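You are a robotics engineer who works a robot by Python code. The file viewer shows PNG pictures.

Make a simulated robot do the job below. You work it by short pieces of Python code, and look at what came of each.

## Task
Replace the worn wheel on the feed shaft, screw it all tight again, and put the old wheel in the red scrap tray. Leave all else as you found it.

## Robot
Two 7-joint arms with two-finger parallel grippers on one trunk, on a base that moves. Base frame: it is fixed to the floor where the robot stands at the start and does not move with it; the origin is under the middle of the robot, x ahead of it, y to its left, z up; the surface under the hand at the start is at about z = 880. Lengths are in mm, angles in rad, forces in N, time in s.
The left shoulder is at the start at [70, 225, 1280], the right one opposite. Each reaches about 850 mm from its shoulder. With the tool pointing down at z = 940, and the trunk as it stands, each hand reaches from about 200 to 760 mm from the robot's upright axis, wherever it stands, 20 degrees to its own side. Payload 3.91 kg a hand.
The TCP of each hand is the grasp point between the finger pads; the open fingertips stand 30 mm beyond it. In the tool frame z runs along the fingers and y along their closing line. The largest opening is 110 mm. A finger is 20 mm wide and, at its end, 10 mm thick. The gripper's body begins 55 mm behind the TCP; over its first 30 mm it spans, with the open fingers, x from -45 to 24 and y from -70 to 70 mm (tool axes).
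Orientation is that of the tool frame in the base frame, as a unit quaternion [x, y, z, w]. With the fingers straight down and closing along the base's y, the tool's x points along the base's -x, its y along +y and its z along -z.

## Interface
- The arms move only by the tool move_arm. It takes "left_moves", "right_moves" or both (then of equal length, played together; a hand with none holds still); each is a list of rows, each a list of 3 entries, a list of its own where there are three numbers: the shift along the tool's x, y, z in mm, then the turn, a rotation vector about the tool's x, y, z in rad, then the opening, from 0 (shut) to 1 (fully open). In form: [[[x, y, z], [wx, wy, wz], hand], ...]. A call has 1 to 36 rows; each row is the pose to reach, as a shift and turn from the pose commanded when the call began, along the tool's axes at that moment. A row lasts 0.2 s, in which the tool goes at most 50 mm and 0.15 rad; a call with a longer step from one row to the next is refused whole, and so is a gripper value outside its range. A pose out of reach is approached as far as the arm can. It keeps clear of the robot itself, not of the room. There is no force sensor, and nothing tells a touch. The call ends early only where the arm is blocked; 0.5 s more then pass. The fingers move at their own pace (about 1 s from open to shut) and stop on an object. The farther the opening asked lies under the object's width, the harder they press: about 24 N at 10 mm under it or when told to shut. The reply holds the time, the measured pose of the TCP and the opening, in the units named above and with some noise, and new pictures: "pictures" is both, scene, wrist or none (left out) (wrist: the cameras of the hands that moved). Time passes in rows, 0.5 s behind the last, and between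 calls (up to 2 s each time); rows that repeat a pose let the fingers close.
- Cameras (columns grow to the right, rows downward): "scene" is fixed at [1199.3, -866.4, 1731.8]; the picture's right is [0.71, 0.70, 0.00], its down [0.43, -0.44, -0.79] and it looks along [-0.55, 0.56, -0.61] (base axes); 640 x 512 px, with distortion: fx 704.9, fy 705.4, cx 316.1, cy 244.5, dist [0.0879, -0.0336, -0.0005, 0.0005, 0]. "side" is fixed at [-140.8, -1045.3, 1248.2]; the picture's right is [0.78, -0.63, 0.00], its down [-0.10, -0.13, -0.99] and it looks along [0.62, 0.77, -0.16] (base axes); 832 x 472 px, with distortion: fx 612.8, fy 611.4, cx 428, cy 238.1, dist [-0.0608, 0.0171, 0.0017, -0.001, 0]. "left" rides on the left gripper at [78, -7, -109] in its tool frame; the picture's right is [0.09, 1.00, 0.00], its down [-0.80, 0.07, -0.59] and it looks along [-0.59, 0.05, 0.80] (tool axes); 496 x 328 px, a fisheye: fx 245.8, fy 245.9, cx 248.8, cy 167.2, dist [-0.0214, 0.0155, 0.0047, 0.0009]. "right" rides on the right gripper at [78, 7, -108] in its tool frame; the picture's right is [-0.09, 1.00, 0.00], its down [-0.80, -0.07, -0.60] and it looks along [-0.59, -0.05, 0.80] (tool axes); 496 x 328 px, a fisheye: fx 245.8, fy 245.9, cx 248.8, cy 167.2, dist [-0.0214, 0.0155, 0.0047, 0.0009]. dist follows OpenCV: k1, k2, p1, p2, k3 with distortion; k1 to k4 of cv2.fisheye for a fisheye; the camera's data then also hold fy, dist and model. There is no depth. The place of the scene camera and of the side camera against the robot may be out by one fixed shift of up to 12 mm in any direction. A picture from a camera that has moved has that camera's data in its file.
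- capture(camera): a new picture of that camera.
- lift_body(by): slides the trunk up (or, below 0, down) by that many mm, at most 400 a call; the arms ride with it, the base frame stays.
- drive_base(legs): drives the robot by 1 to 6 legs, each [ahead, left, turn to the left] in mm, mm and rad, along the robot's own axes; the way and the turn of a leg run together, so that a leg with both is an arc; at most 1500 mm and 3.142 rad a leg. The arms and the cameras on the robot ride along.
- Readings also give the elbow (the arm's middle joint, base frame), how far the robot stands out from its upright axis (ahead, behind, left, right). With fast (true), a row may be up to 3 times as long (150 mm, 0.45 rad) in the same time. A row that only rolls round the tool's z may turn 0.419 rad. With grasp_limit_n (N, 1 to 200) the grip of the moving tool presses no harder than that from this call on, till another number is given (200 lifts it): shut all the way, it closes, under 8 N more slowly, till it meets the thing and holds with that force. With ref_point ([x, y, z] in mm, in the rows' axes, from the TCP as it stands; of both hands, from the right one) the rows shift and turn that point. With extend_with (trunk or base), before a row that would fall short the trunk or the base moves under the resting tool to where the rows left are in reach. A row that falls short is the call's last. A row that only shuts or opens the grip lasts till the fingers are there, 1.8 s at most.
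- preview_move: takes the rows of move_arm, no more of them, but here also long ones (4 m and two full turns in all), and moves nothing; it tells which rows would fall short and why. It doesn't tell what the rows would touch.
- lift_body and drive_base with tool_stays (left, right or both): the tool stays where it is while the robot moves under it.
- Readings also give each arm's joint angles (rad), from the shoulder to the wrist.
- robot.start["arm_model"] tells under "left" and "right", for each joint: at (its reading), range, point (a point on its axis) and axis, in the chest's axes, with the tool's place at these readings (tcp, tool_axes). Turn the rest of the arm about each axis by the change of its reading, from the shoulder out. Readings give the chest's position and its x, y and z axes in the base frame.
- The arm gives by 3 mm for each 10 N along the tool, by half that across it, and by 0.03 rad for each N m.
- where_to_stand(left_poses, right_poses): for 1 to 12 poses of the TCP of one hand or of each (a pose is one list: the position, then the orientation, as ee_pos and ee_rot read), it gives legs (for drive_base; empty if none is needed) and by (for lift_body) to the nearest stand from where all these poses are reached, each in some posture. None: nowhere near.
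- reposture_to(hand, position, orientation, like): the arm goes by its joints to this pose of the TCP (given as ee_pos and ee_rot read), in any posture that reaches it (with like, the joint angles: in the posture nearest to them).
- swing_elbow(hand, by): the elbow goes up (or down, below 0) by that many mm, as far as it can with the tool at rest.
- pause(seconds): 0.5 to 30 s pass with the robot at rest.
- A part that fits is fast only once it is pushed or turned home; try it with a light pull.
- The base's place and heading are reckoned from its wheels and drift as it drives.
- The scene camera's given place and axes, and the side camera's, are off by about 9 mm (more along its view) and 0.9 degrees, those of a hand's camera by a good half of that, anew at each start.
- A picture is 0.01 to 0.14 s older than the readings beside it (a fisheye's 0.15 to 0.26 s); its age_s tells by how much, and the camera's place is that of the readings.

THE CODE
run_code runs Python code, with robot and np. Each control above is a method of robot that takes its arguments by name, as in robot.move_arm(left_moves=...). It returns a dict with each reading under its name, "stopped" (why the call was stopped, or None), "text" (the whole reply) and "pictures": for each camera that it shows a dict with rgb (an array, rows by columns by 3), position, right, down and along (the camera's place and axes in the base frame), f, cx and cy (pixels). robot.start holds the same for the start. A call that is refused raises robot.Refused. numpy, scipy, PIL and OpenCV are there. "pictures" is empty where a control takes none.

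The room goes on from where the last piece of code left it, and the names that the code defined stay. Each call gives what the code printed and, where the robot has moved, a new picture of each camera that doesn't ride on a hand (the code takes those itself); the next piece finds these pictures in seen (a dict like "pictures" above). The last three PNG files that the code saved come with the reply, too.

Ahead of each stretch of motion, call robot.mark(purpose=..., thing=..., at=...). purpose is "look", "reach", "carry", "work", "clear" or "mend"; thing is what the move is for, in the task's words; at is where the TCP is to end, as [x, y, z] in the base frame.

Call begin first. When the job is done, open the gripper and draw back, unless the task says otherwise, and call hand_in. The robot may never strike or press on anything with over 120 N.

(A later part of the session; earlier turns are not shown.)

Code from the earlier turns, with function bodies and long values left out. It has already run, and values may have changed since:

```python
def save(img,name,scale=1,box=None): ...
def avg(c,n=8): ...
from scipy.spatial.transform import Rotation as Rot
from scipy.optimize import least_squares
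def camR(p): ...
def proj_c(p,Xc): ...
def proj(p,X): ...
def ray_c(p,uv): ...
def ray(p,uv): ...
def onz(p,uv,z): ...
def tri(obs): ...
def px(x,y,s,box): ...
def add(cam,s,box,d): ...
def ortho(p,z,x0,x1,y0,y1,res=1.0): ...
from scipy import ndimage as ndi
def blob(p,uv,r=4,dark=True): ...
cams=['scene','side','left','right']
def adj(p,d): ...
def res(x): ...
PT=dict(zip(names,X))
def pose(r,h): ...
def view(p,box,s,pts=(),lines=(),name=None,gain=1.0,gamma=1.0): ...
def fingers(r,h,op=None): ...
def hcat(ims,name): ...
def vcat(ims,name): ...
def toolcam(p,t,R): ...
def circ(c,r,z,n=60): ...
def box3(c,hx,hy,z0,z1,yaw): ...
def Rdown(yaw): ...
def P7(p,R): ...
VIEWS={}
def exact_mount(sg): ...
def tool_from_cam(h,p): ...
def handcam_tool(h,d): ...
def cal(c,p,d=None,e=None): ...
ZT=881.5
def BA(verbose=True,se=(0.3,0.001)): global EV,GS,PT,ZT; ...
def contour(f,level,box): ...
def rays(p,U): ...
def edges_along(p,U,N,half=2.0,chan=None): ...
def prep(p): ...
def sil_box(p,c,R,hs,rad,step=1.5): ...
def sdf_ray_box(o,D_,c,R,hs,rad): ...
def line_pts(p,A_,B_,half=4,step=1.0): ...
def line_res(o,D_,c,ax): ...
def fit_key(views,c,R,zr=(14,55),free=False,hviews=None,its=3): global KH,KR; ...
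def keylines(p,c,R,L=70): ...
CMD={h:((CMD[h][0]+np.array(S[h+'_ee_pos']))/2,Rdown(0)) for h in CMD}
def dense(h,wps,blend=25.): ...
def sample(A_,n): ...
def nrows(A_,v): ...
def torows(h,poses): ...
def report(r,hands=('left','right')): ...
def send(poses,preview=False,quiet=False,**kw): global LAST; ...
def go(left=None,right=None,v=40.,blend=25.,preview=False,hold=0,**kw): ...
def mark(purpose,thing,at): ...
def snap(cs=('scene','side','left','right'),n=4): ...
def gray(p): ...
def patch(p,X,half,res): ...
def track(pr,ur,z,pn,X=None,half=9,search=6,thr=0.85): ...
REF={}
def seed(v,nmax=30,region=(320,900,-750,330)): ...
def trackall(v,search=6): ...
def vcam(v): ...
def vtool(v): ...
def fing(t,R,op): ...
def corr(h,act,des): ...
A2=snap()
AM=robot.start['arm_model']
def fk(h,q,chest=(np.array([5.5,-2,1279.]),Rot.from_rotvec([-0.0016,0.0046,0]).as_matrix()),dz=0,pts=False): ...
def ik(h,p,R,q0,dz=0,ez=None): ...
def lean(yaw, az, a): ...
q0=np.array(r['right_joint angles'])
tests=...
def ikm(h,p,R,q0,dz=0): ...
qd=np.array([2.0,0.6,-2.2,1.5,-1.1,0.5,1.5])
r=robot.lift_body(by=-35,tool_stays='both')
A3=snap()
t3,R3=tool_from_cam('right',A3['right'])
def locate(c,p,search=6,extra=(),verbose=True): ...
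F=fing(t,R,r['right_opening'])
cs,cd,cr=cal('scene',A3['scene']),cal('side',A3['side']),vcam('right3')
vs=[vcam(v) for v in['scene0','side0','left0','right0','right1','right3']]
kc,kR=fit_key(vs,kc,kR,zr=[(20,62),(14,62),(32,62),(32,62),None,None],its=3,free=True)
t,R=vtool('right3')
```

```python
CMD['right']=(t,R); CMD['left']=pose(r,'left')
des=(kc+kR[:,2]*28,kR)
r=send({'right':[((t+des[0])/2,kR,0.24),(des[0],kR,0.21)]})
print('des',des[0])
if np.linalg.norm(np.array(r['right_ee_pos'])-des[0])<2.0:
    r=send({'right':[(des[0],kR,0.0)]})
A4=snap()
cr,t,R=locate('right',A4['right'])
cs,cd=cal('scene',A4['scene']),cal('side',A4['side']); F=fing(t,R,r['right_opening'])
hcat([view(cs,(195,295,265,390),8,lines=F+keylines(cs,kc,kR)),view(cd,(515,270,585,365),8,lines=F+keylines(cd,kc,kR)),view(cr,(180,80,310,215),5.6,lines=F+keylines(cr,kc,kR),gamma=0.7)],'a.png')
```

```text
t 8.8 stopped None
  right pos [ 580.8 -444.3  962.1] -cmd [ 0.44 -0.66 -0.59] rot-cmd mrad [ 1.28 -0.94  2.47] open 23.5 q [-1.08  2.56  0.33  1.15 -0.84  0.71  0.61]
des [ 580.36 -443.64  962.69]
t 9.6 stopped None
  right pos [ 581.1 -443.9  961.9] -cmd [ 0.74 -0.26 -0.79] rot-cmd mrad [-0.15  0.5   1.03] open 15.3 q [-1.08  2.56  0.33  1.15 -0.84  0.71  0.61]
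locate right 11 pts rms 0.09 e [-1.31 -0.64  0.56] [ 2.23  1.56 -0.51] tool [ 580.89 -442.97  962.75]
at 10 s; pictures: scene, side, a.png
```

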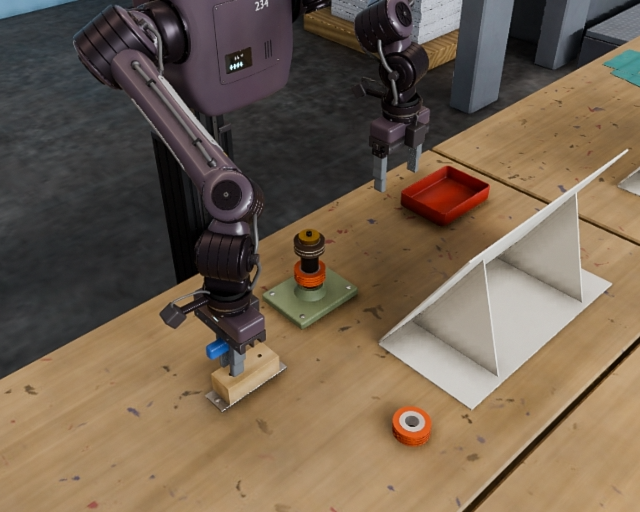

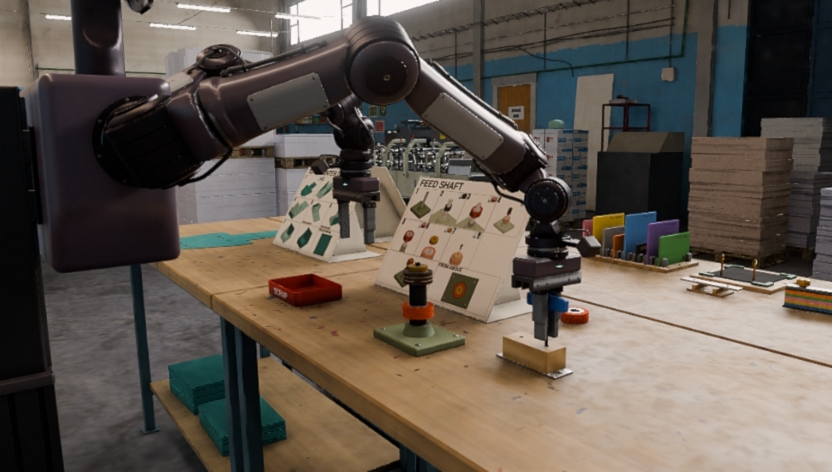

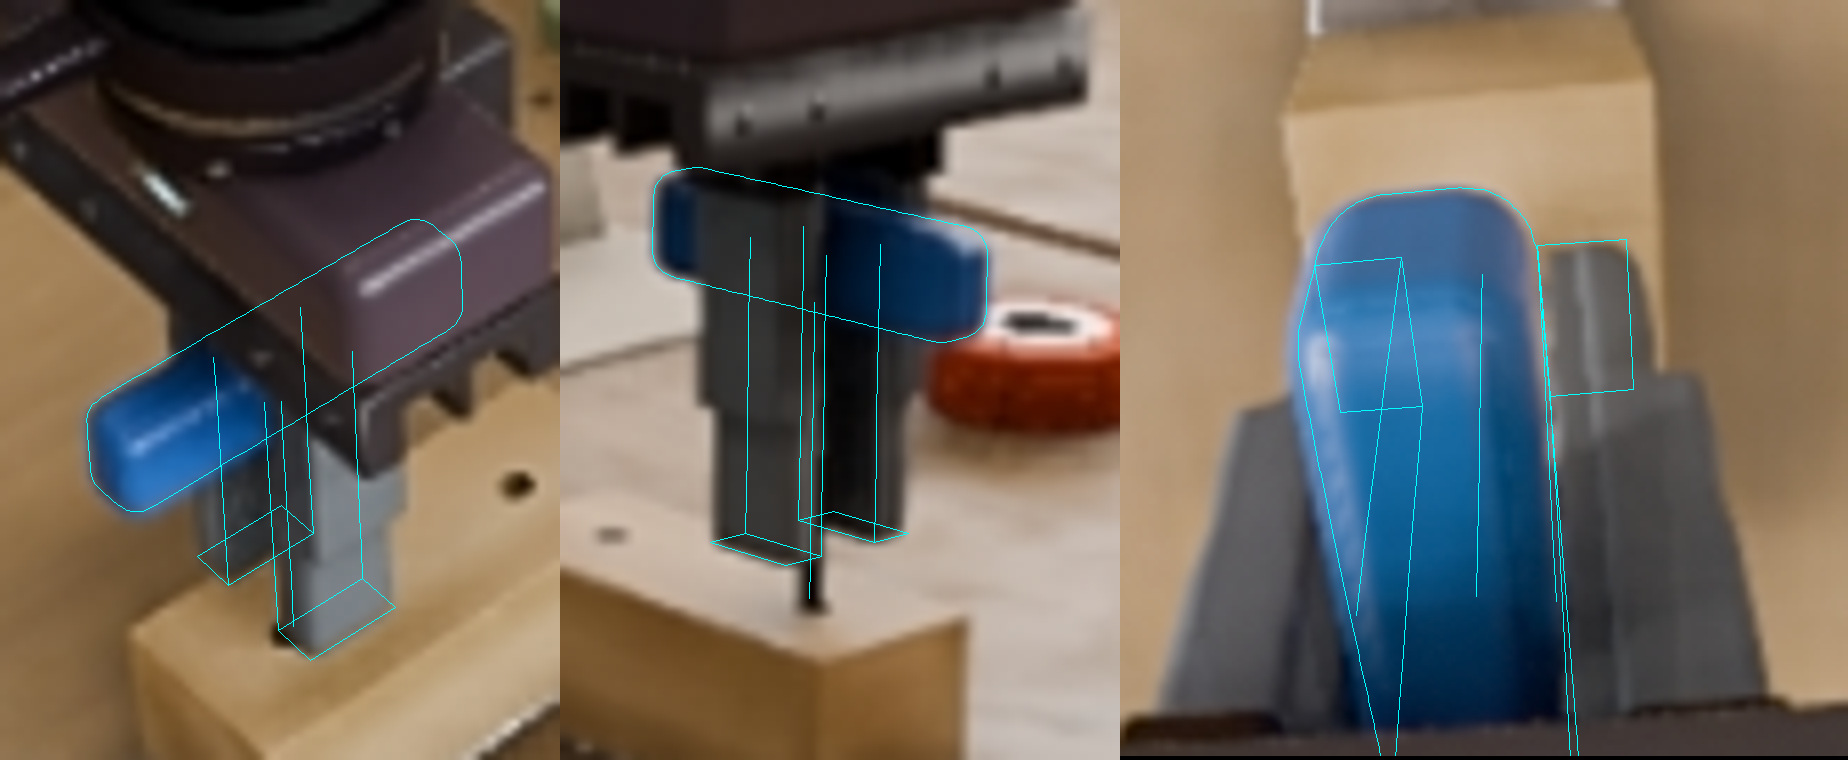

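```python
KEYHOME=(CMD['right'][0].copy(),CMD['right'][1].copy()); KEYHOME_ACT=(t.copy(),R.copy()); kc0,kR0=kc.copy(),kR.copy()
p0=CMD['right'][0]
wps=[(p0-kR[:,2]*75,kR,0),([572,-410,1095],Rdown(1.15),0),([520,-240,1120],Rdown(-0.05),0),([508.3,-206,1117],Rdown(-0.25),0)]
pr=go(right=wps,v=36,blend=18,preview=True)
if pr.get('every row is in reach') is not None and 'every row is in reach' in pr['text']:
    mark('carry','hex key to the screw',[508.3,-206,1100])
    r=go(right=wps,v=36,blend=18); print(r['text'])
    A5=snap()
    cr,t,R=locate('right',A5['right']); cl,tl,Rl=locate('left',A5['left'])
    cs,cd=cal('scene',A5['scene']),cal('side',A5['side']); F=[np.linspace(t+R[:,2]*30,t+R[:,2]*80,5)]
    hcat([view(cs,(275,165,345,260),8),view(cd,(380,190,450,285),8),view(cl,(0,90,70,185),8)],'a.png')
    view(cr,(0,0,496,328),3,gamma=0.7,name='b.png')
```

```text
every row is in reach
t 14.0 stopped None
  right pos [ 507.4 -209.7 1118.2] -cmd [-0.9 -3.7  1.2] rot-cmd mrad [-20.84  -5.44  -4.66] open 18.8 q [-0.8   2.56  0.92  1.69 -1.34  0.58  2.79]
t: 14.0
left_ee_pos: [518.7, 10.7, 1066.0]
left_ee_rot: [0.001, 1.0, 0.003, 0.001]
left_opening: 83.0
left_joint angles: [2.112, 0.112, -2.059, 1.44, -1.225, 0.579, 2.868]
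left_elbow: [331.1, 241.9, 1392.9]
right_ee_pos: [507.4, -209.7, 1118.2]
right_ee_rot: [0.127, 0.992, -0.01, 0.004]
right_opening: 18.8
right_joint angles: [-0.796, 2.564, 0.916, 1.691, -1.34, 0.579, 2.791]
right_elbow: [266.8, -375.4, 1419.3]
right joints allow a turn about the tool's z of: [0.175, -5.76]
trunk travel left (down, up): [-740.0, 200.0]
robot x, y, heading: [-1.4, 0.3, 0.001]
stands out: [566.0, 265.0, 311.0, 459.0]
chest position: [5.9, -3.0, 1244.9]
chest axes: [[1.0, -0.0002, -0.0051], [0.0002, 1.0, 0.0023], [0.0051, -0.0023, 1.0]]
locate right 26 pts rms 0.22 e [-1.66 -0.65 -0.47] [-1.72 -1.92  8.37] tool [ 507.21 -210.63 1117.94]
locate left 32 pts rms 0.08 e [-0.06  0.2   0.88] [-0.64 -1.31 -1.44] tool [ 517.64   10.15 1067.22]
at 14 s; pictures: scene, side, a.png, b.png
```

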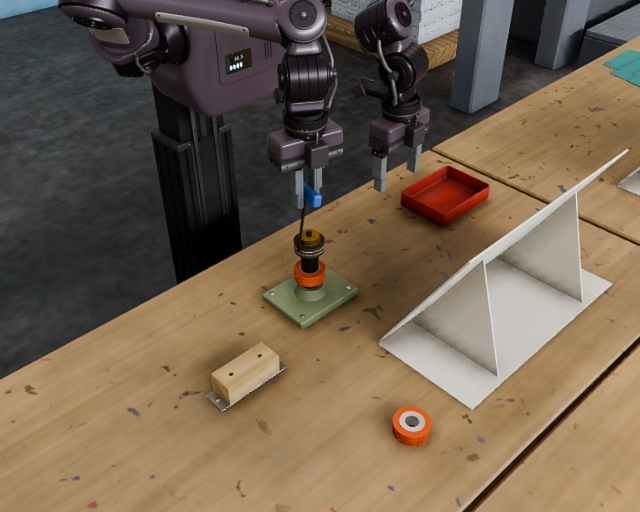

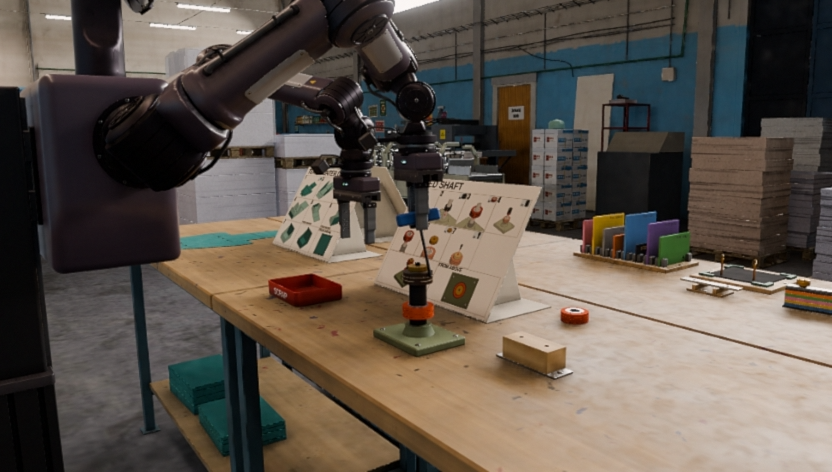

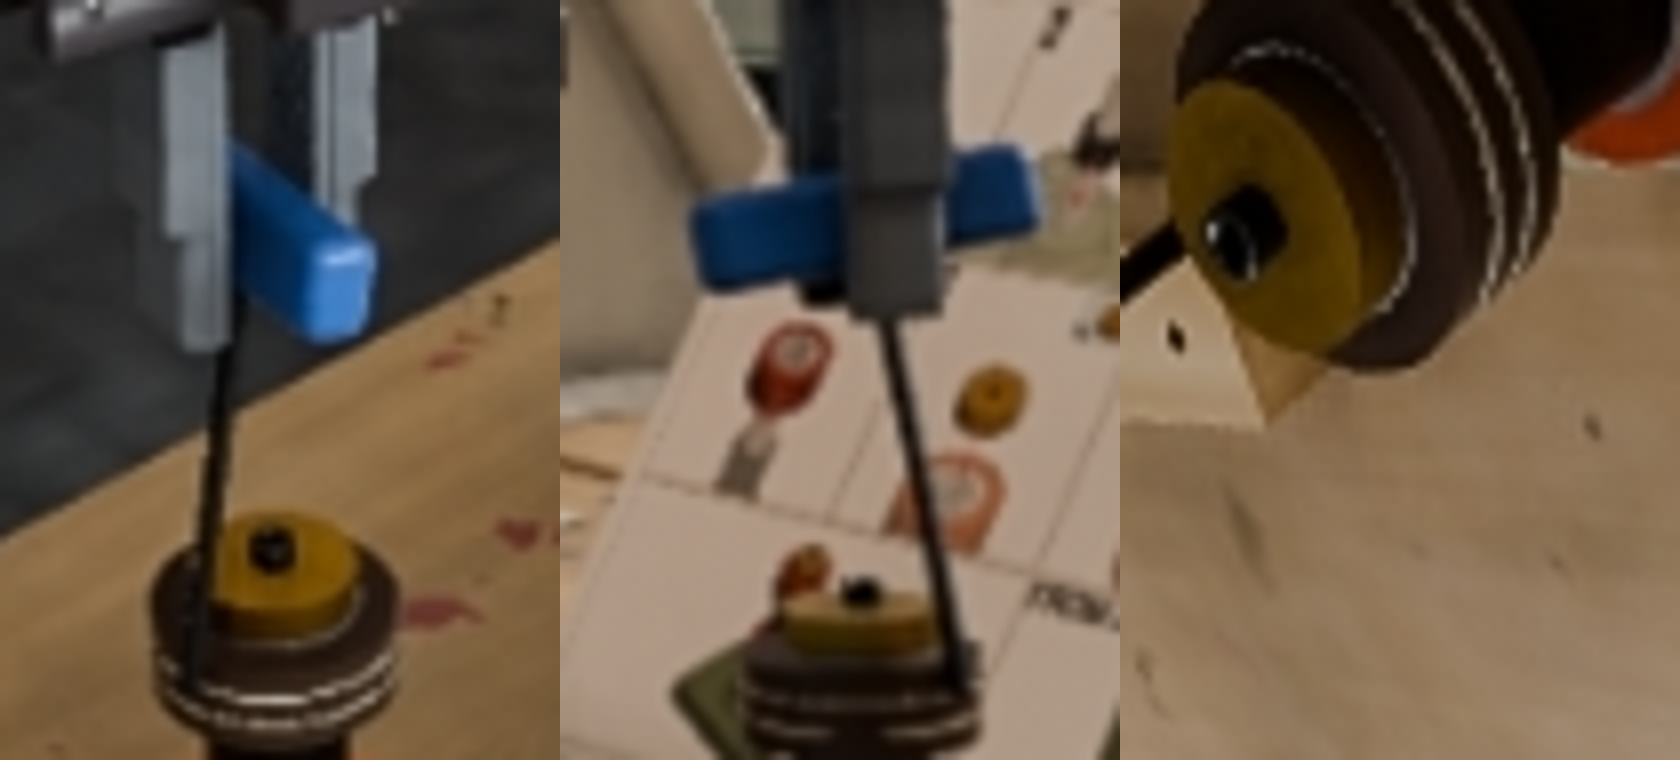

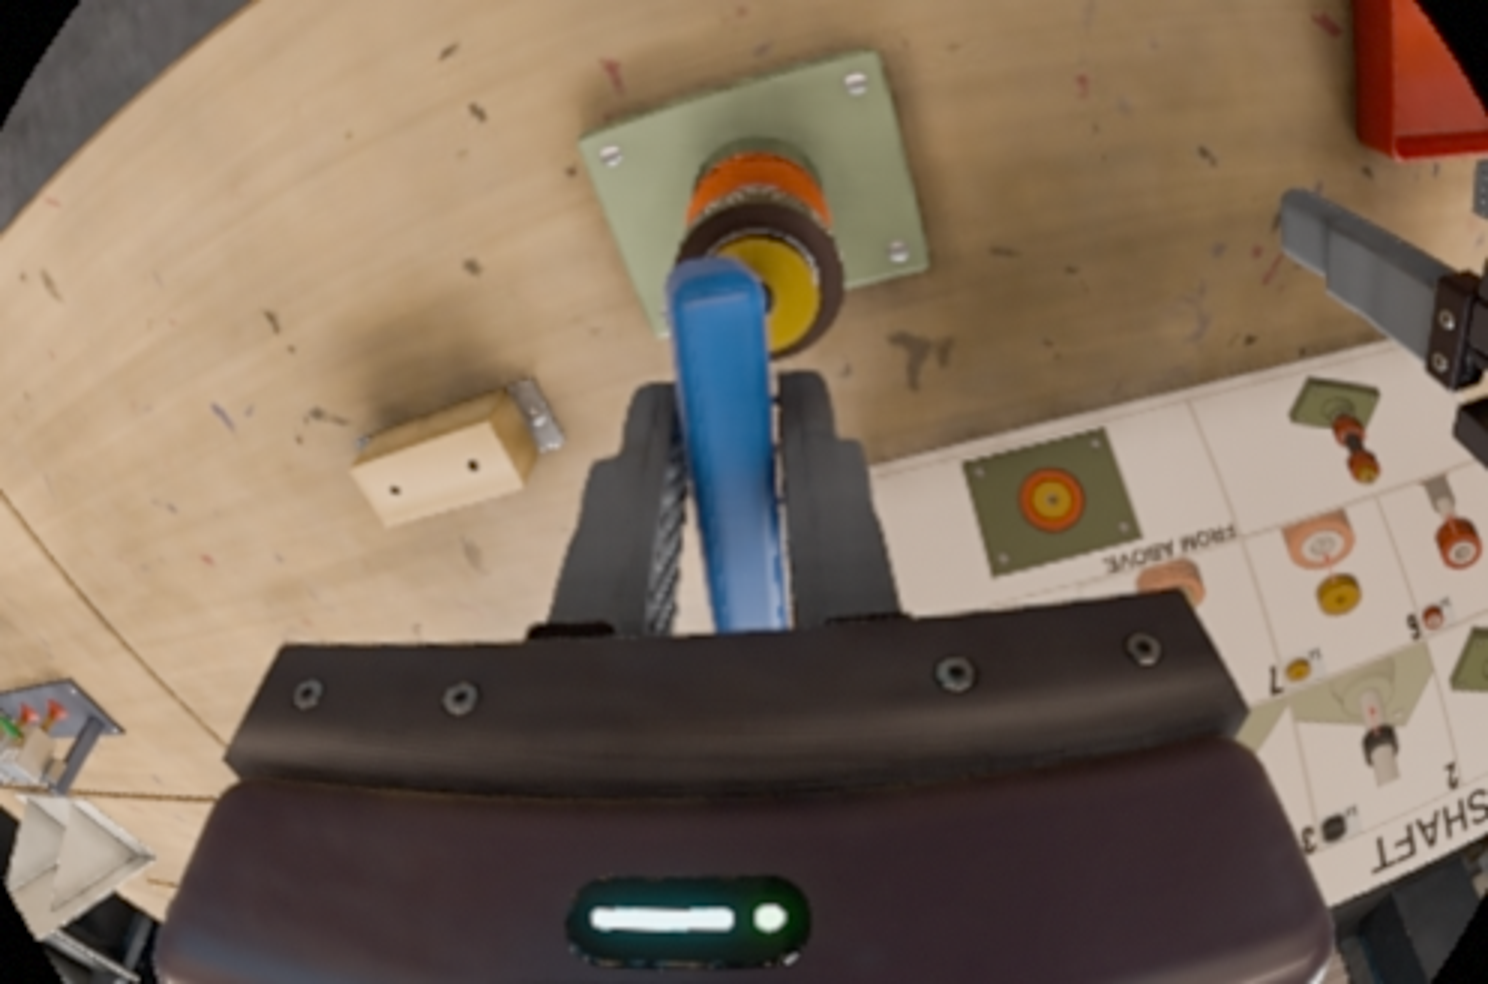

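```python
hc=tri([(cs,px(285,225,8,(275,165))),(cd,px(866-560,218,8,(380,190)))]); print(hc)
tip=tri([(cs,px(192,688,8,(275,165))),(cd,px(962-560,700,8,(380,190)))]); print(tip)
mid=tri([(cs,px(226,350,8,(275,165))),(cd,px(890-560,335,8,(380,190)))]); print(mid)
ax=tip[0]-hc[0]; print('len',np.linalg.norm(ax)); ax/=np.linalg.norm(ax)
R5=Rot.from_rotvec(np.cross(R[:,2],ax)).as_matrix()@R
c5=t+R[:,2]*8
c5,R5=fit_key([cs,cd,cr],c5,R5,zr=[(35,70),(30,80),None],its=5)
print('key in tool',R.T@(c5-t),Rot.from_matrix(R.T@R5).as_rotvec()*1000,'tip dist',(tip[0]-c5)@R5[:,2])
hcat([view(cs,(275,165,345,260),8,lines=keylines(cs,c5,R5,105),gamma=0.7),view(cd,(380,190,450,285),8,lines=keylines(cd,c5,R5,105),gamma=0.7),view(cr,(180,70,310,215),5.2,lines=keylines(cr,c5,R5,105),gamma=0.7)],'a.png')
hcat([view(cs,(285,215,335,265),14,gamma=0.5),view(cd,(398,250,448,300),14,gamma=0.5)],'b.png')
view(cr,(110,120,200,185),12,name='c.png')
```

```text
(array([ 512.03, -204.48, 1106.15]), [array([ 0. , -0.2]), array([0.1, 0.1])])
(array([ 512.82, -235.1 , 1003.48]), [array([-0.1,  0.5]), array([-0.3, -0.4])])
(array([ 508.3 , -218.21, 1081.41]), [array([ 0. , -0.6]), array([0.3, 0.5])])
len 107.14049508007946
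key c [ 507.04 -210.82 1107.59] axis [0.0521, -0.2329, -0.9711] xdir [-0.9631, 0.2453, -0.1105] [39.45  7.75 10.8 ] 4.935632908082981 [(38, 0.46, 0.8), (19, -0.32, 0.62), (56, -0.67, 0.92), (28, 0.07, 0.49), (149, -0.47, 1.1)]
shank width mm [4.59, 4.31]
key in tool [ 0.25 -0.01 10.35] [193.25 -96.86  13.68] tip dist 107.05437936526184
at 14 s; pictures: a.png, b.png, c.png
```

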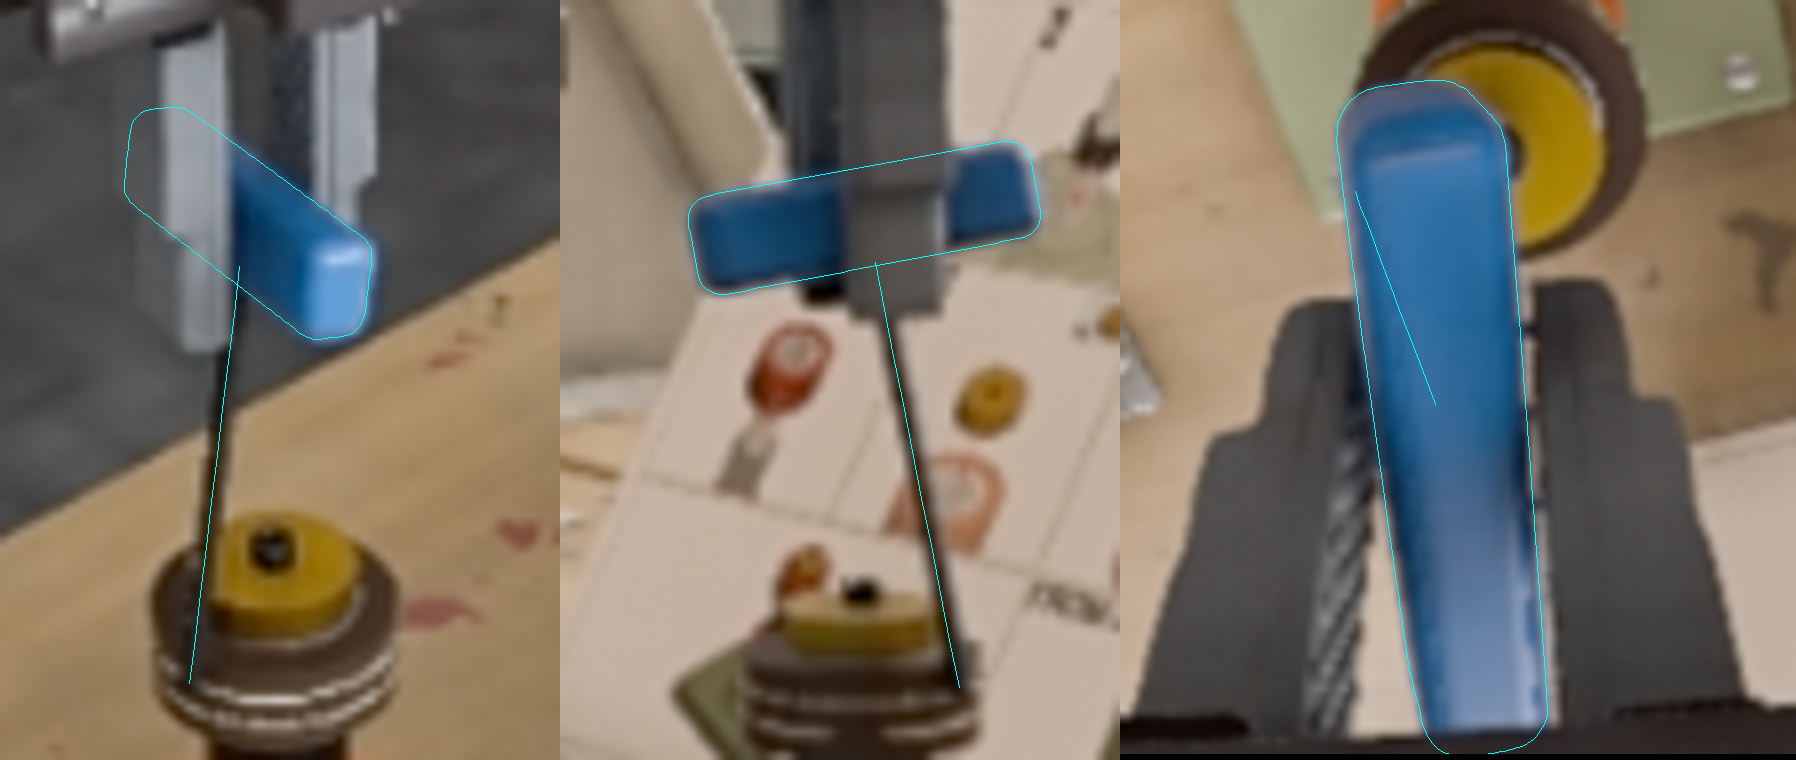

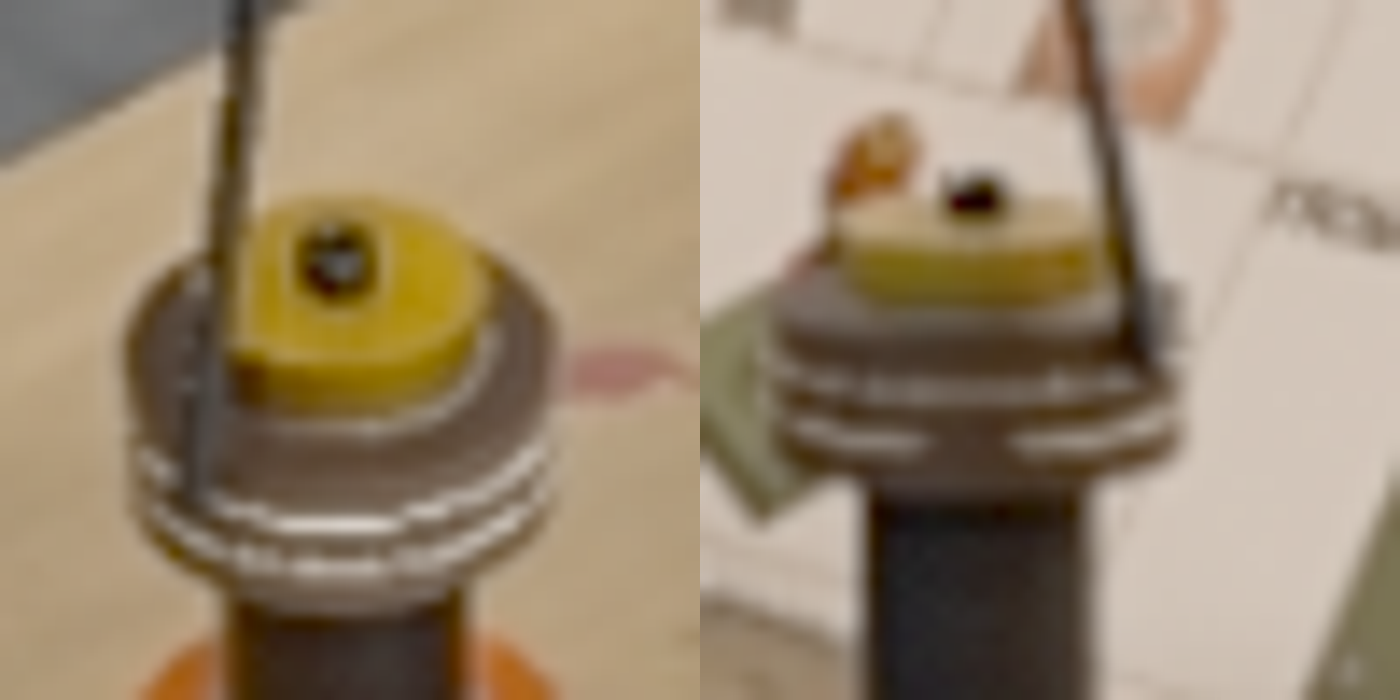

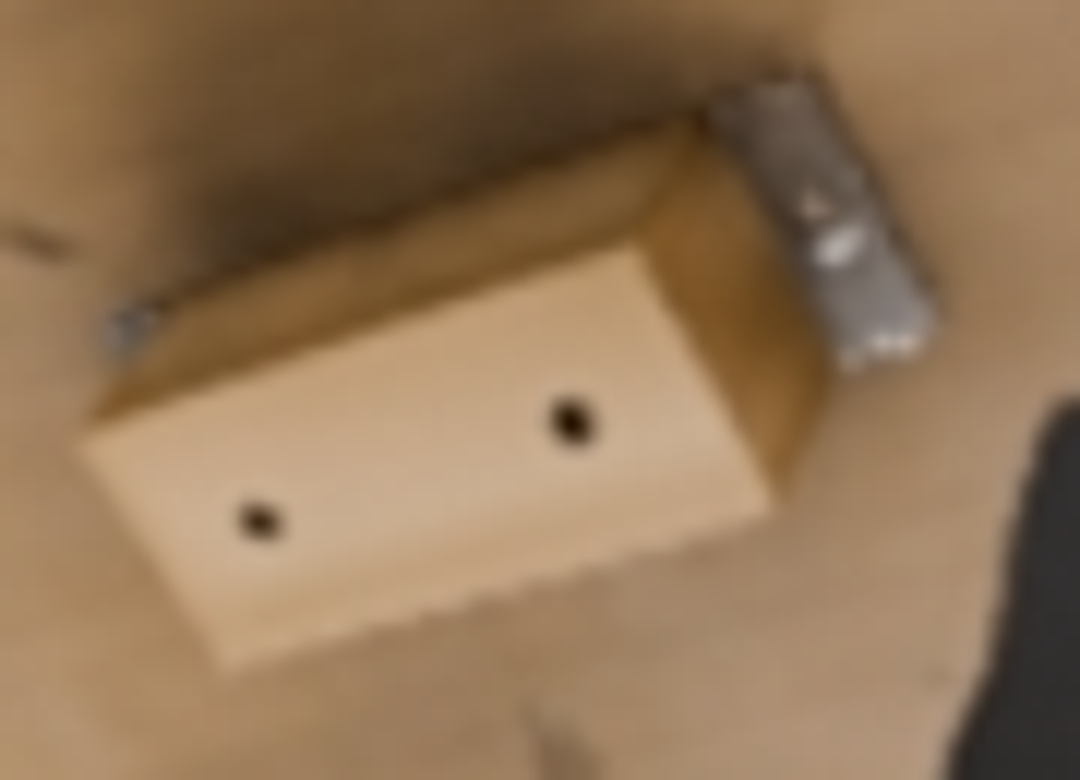

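```python
KL=107.0
Rk_in=Rot.from_rotvec([0,-0.09,0]).as_matrix(); ck_in=np.array([0.25,0,10.35])
def tool_for_key(tip,Rkey):
    Rt=Rkey@Rk_in.T; return np.array(tip)-Rt@(ck_in+Rk_in[:,2]*KL),Rt
YK=np.pi/2-0.038
pt,Rt=tool_for_key(PT['h1']+[0,0,14],Rdown(YK)); print(pt)
wps=[([510,-252,1119],Rdown(-0.25),0),([530,-310,1115],Rdown(0.3),0),(pt+[-3,8,25],Rot.from_rotvec([0,0,-0.1]).as_matrix()@Rt,0),(pt,Rt,0)]
pr=go(right=wps,v=34,blend=18,preview=True)
if 'every row is in reach' in pr['text']:
    mark('mend','hex key',pt-[0,0,48])
    r=go(right=wps,v=34,blend=18)
    A6=snap()
    cr,t,R=locate('right',A6['right']); cs,cd=cal('scene',A6['scene']),cal('side',A6['side'])
    c6,R6=t+R@ck_in,R@Rk_in
    hcat([view(cs,(195,290,265,395),8,lines=keylines(cs,c6,R6,KL)),view(cd,(515,255,585,360),8,lines=keylines(cd,c6,R6,KL)),view(cr,(180,60,310,215),5.4,lines=keylines(cr,c6,R6,KL),gamma=0.7)],'a.png')
```

```text
[ 579.03 -445.2  1050.23]
every row is in reach
t 18.2 stopped None
  right pos [ 580.6 -444.9 1049.2] -cmd [ 1.57  0.3  -1.03] rot-cmd mrad [3.76 2.58 2.5 ] open 15.3 q [-0.94  2.54  0.44  1.14 -1.14  0.68  0.43]
locate right 18 pts rms 0.09 e [-0.39 -0.5   1.74] [ -1.07  -1.83 -17.86] tool [ 580.45 -444.   1052.98]
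at 18 s; pictures: scene, side, a.png
```

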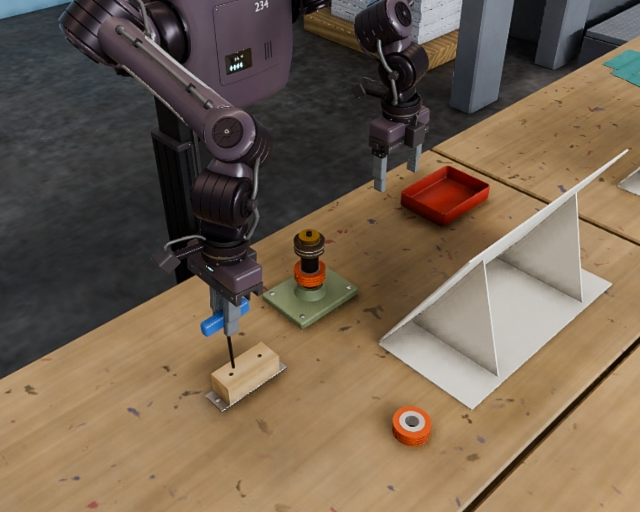

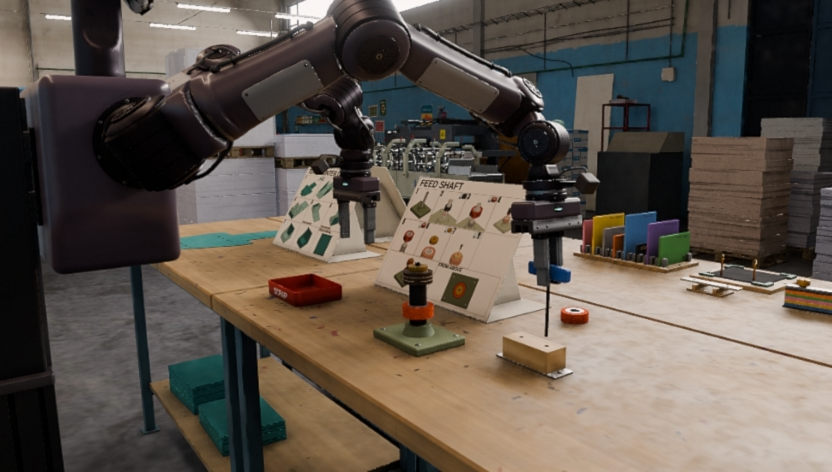

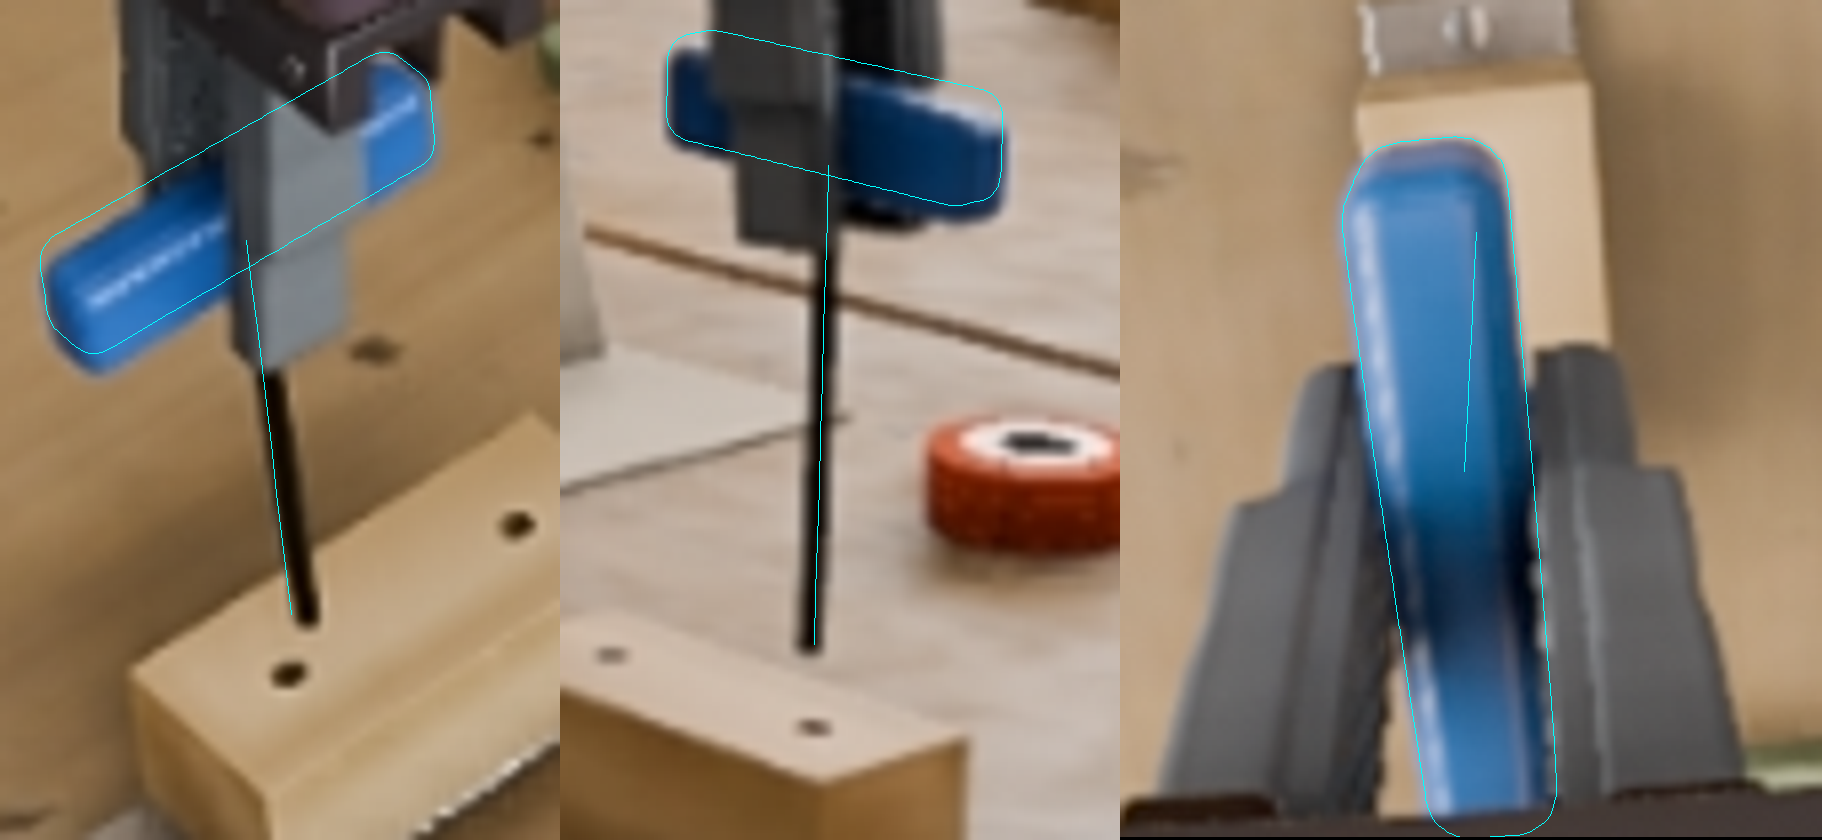

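```python
A7=snap()
print({c:(A7[c]['age_s'],round(float(np.abs(A7[c]['rgb']-A6[c]['rgb']).mean()),2),A7[c]['position']) for c in cams})
cr,t,R=locate('right',A7['right']); cs,cd=cal('scene',A7['scene']),cal('side',A7['side'])
c6,R6=np.array([580.5,-444,1039.5]),Rdown(YK)
R6=Rot.from_rotvec([0.025,0,0]).as_matrix()@R6
c6,R6=fit_key([cs,cd,cr],c6,R6,zr=[(45,100),(28,100),None],its=4)
print('key in tool',R.T@(c6-t),Rot.from_matrix(R.T@R6).as_rotvec()*1000)
def tipz(p,c,R,l0=90,l1=120):
    prep(p); ls=np.arange(l0,l1,0.1); U=proj(p,c+ls[:,None]*R[:,2]); g=sum(ndi.map_coordinates(p['_sp'][k],[U[:,1],U[:,0]],order=3,prefilter=False) for k in range(3))/3
    d=g[10:]-g[:-10]; return ls[5:-5][d.argmax()]
print('tip',tipz(cs,c6,R6,90,112),tipz(cd,c6,R6))
h1=tri([(cs,blob(cs,proj(cs,PT['h1'])[0],3)),(cd,blob(cd,proj(cd,PT['h1'])[0],3))]); print(h1)
h2=tri([(cs,blob(cs,proj(cs,PT['h2'])[0],3)),(cd,blob(cd,proj(cd,PT['h2'])[0],3))]); print(h2,PT['h2'])
print('tip pos',c6+R6[:,2]*KL)
hcat([view(cs,(195,290,265,395),8,lines=keylines(cs,c6,R6,KL)),view(cd,(515,255,585,360),8,lines=keylines(cd,c6,R6,KL)),view(cr,(180,60,310,215),5.4,lines=keylines(cr,c6,R6,KL),gamma=0.7)],'a.png')
```

```text
{'scene': (0.021, 0.43, array([1199.3, -866.4, 1731.8])), 'side': (0.03, 0.42, array([ -140.8, -1045.3,  1248.2])), 'left': (0.234, 3.51, array([ 439.4,    2.8, 1175.4])), 'right': (0.2, 2.65, array([ 571.8, -511.6, 1165.6]))}
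locate right 18 pts rms 0.09 e [-0.39 -0.51  1.73] [ -1.05  -1.8  -17.84] tool [ 580.45 -444.01 1052.97]
key c [ 581.06 -445.04 1039.82] axis [0.0044, 0.0226, -0.9997] xdir [-0.0548, -0.9982, -0.0228] [39.45  7.75 10.8 ] 4.935632908082981 [(72, -0.21, 1.07), (25, -0.1, 0.61), (46, 0.35, 0.57), (44, -0.02, 0.33), (158, 0.43, 1.3)]
shank width mm [4.87, 4.6]
key in tool [-0.16 -0.68 13.19] [   4.19 -110.3     2.45]
tip 108.59999999999894 106.79999999999905
(array([ 579.21, -446.37,  919.31]), [array([-0.,  0.]), array([-0., -0.])])
(array([ 581.33, -389.95,  919.33]), [array([-0.,  0.]), array([-0., -0.])]) [ 581.26 -390.13  919.25]
tip pos [ 581.53 -442.62  932.85]
at 18 s; pictures: a.png
```

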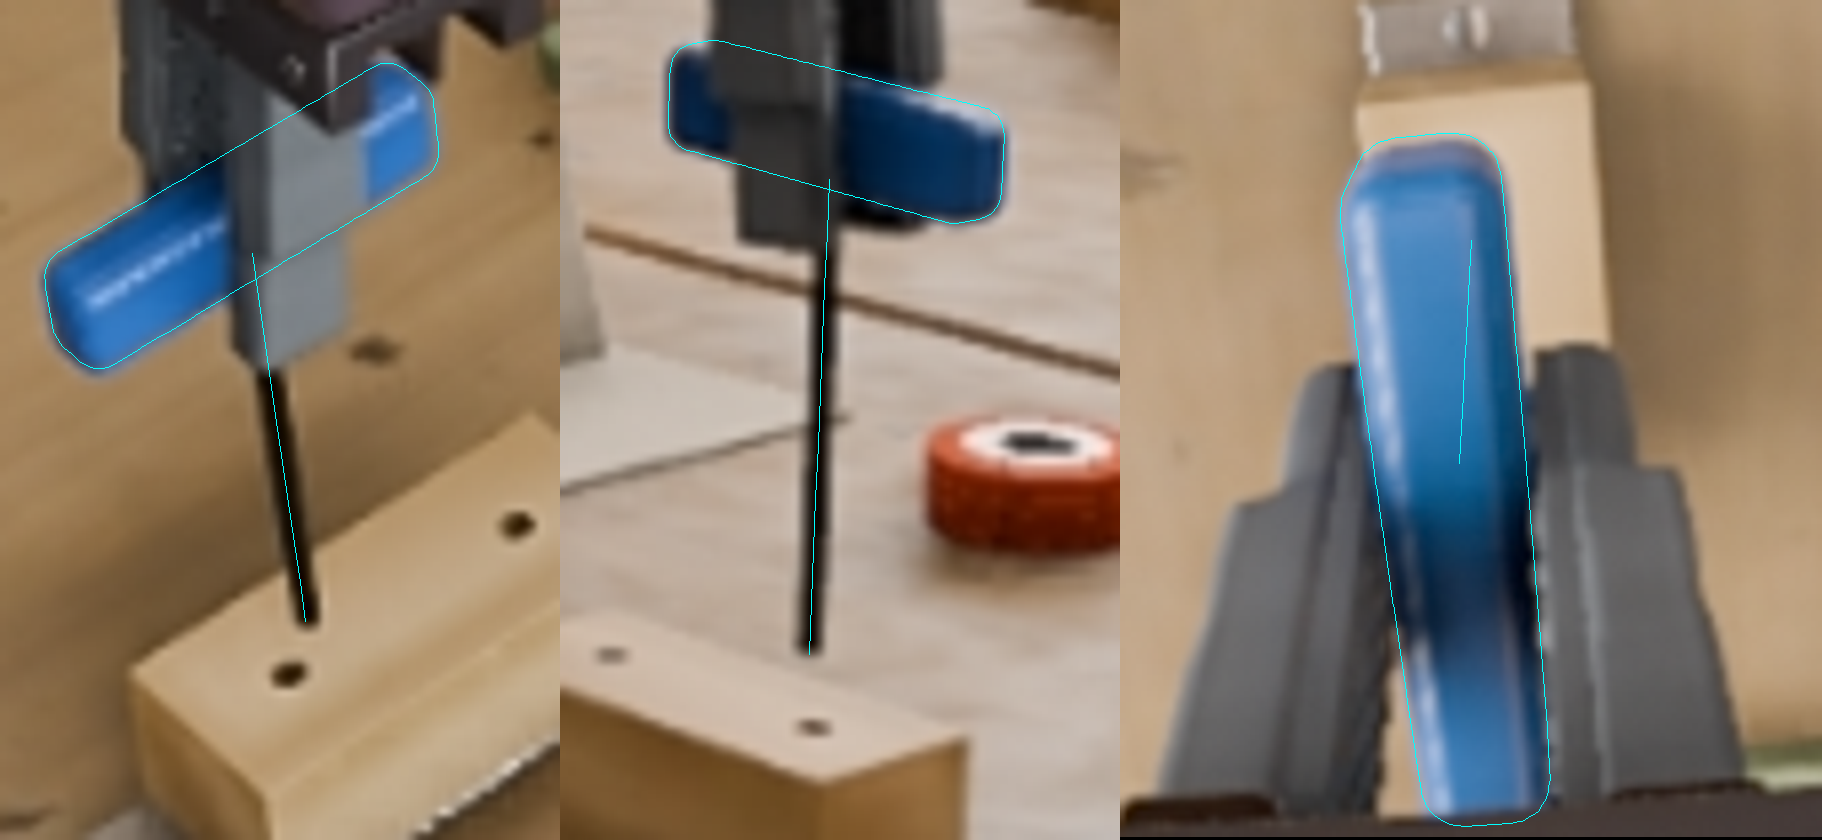

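```python
c6,R6=fit_key([cs,cd],c6,R6,zr=[(45,102),(28,102)],its=3)
KL=107.0
def shank(views,c,R,zr):
    """free 3D line through the shank: returns point at length KL and direction"""
    for it in range(2):
        data=[(p,rays(p,line_pts(p,c+R[:,2]*z[0],c+R[:,2]*z[1])[:,:2])) for p,z in zip(views,zr)]
        def res(x):
            ax=R[:,2]+R[:,0]*x[2]+R[:,1]*x[3]; ax/=np.linalg.norm(ax); cc=c+R[:,2]*KL+R[:,0]*x[0]+R[:,1]*x[1]
            return np.concatenate([line_res(p['position'],D_,cc,ax)/0.2 for p,D_ in data])
        x=least_squares(res,np.zeros(4),loss='soft_l1',x_scale=[1,1,.01,.01]).x
        ax=R[:,2]+R[:,0]*x[2]+R[:,1]*x[3]; ax/=np.linalg.norm(ax); tip=c+R[:,2]*KL+R[:,0]*x[0]+R[:,1]*x[1]
        R=Rot.from_rotvec(np.cross(R[:,2],ax)).as_matrix()@R; c=tip-ax*KL
    print('shank tip',tip,'axis',ax.round(4).tolist(),[len(d[1]) for d in data]); return c,R
shank([cs,cd],c6,R6,[(45,102),(28,102)])
H1=np.array([579.2,-446.4,919.2]); H2=np.array([581.3,-390.0,919.3])
def keymove(c,Rk,tip_des,Rdes,h='right'):
    """commanded tool pose that takes the held key (c,Rk) to tip_des,Rdes"""
    dR=Rdes@Rk.T; tip=c+Rk[:,2]*KL
    return np.array(tip_des)+dR@(CMD[h][0]-tip), dR@CMD[h][1]
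p_,R_=keymove(c6,R6,H1+[0,0,3.5],Rdown(YK))
r=go(right=[(p_,R_,0)],v=8,hold=1)
A8=snap(); cs,cd=cal('scene',A8['scene']),cal('side',A8['side'])
c6,R6=fit_key([cs,cd],H1+[0,0,3.5+KL],Rdown(YK),zr=[(45,100),(28,100)],its=3); print('tip',c6+R6[:,2]*KL)
c7,R7=shank([cs,cd],c6,R6,[(45,100),(28,100)])
cr,t,R=locate('right',A8['right'])
hcat([view(cs,(210,330,255,390),12,lines=keylines(cs,c6,R6,KL)),view(cd,(525,300,570,360),12,lines=keylines(cd,c6,R6,KL))],'a.png')
```

```text
key c [ 580.66 -445.39 1039.88] axis [0.0107, 0.0277, -0.9996] xdir [-0.0325, -0.9991, -0.028] [39.45  7.75 10.8 ] 4.935632908082981 [(77, 0.08, 0.42), (26, -0.04, 0.38), (47, -0.12, 0.42), (45, -0.08, 0.36)]
shank width mm [4.85, 4.58]
shank tip [ 581.86 -442.44  932.93] axis [0.0124, 0.0277, -0.9995] [26, 45]
t 19.4 stopped None
  right pos [ 578.3 -443.4 1038.7] -cmd [ 0.62  2.51 -1.36] rot-cmd mrad [3.34 3.48 2.99] open 15.3 q [-0.96  2.54  0.44  1.15 -1.14  0.65  0.46]
key c [ 578.61 -445.2  1029.24] axis [0.0007, -0.0002, -1.0] xdir [-0.0442, -0.999, 0.0001] [39.45  7.75 10.8 ] 4.935632908082981 [(72, -0.04, 0.42), (25, -0.08, 0.4), (45, -0.38, 0.73), (44, -0.02, 0.32)]
shank width mm [4.84, 4.56]
tip [ 578.69 -445.22  922.24]
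shank tip [ 578.79 -445.19  922.24] axis [0.0036, 0.001, -1.0] [25, 44]
locate right 17 pts rms 0.09 e [-1.55  0.05  0.15] [ 4.01 -2.92 -2.3 ] tool [ 578.07 -444.44 1039.04]
at 19 s; pictures: scene, side, a.png
```

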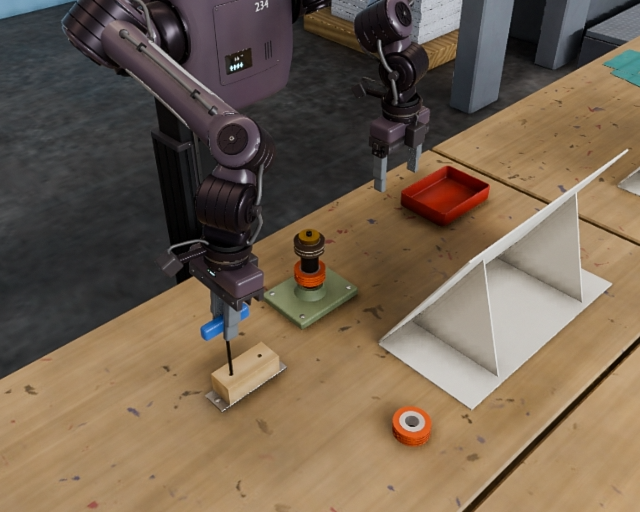

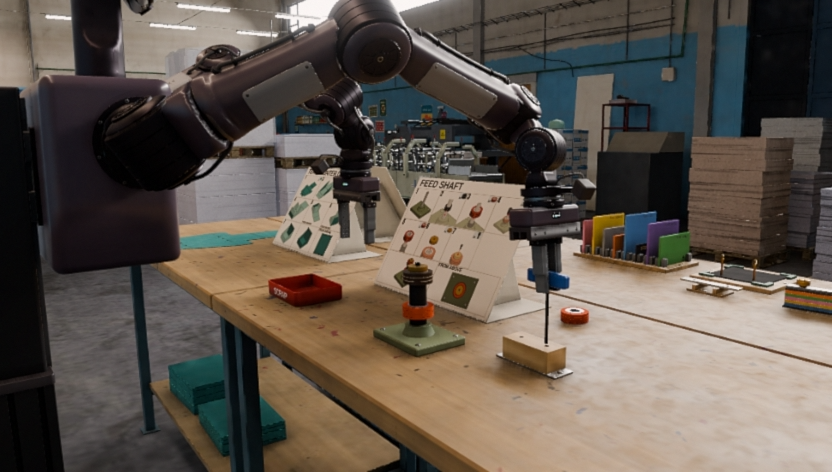

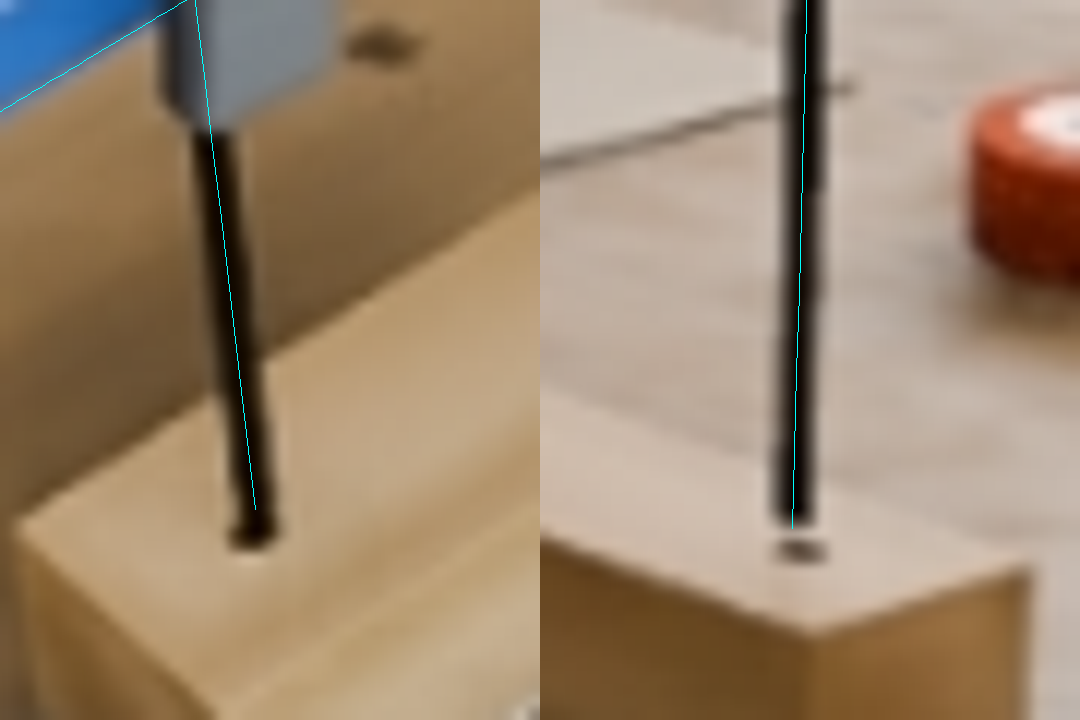

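```python
def keyfix(c,R,zr=[(45,100),(28,100)],n=4):
    A=snap(('scene','side'),n); cs,cd=cal('scene',A['scene']),cal('side',A['side'])
    c,R=fit_key([cs,cd],c,R,zr=zr,its=3); print('   tip',c+R[:,2]*KL); return c,R,cs,cd
p0,R0=CMD['right']; d=np.array([0.45,-1.2,0])
r=send({'right':[(p0+d+[0,0,-0.5],R0,0),(p0+d+[0,0,-2],R0,0),(p0+d+[0,0,-4.5],R0,0),(p0+d+[0,0,-7],R0,0)]})
c6,R6,cs,cd=keyfix(c6+d+[0,0,-7],R6,[(45,94),(28,96)])
hcat([view(cs,(210,330,255,390),12,lines=keylines(cs,c6,R6,KL)),view(cd,(525,300,570,360),12,lines=keylines(cd,c6,R6,KL))],'a.png')
```

```text
t 20.4 stopped None
  right pos [ 577.8 -447.2 1031.1] -cmd [-0.33 -0.09 -1.96] rot-cmd mrad [ 3.22 -2.17  3.33] open 15.3 q [-0.96  2.53  0.44  1.16 -1.12  0.64  0.46]
key c [ 577.56 -447.61 1023.05] axis [0.0021, 0.0032, -1.0] xdir [-0.0446, -0.999, -0.0032] [39.45  7.75 10.8 ] 4.935632908082981 [(72, 0.01, 0.54), (22, -0.14, 0.43), (45, -0.31, 0.72), (41, -0.03, 0.29)]
shank width mm [4.79, 4.84]
   tip [ 577.79 -447.28  916.05]
at 20 s; pictures: scene, side, a.png
```

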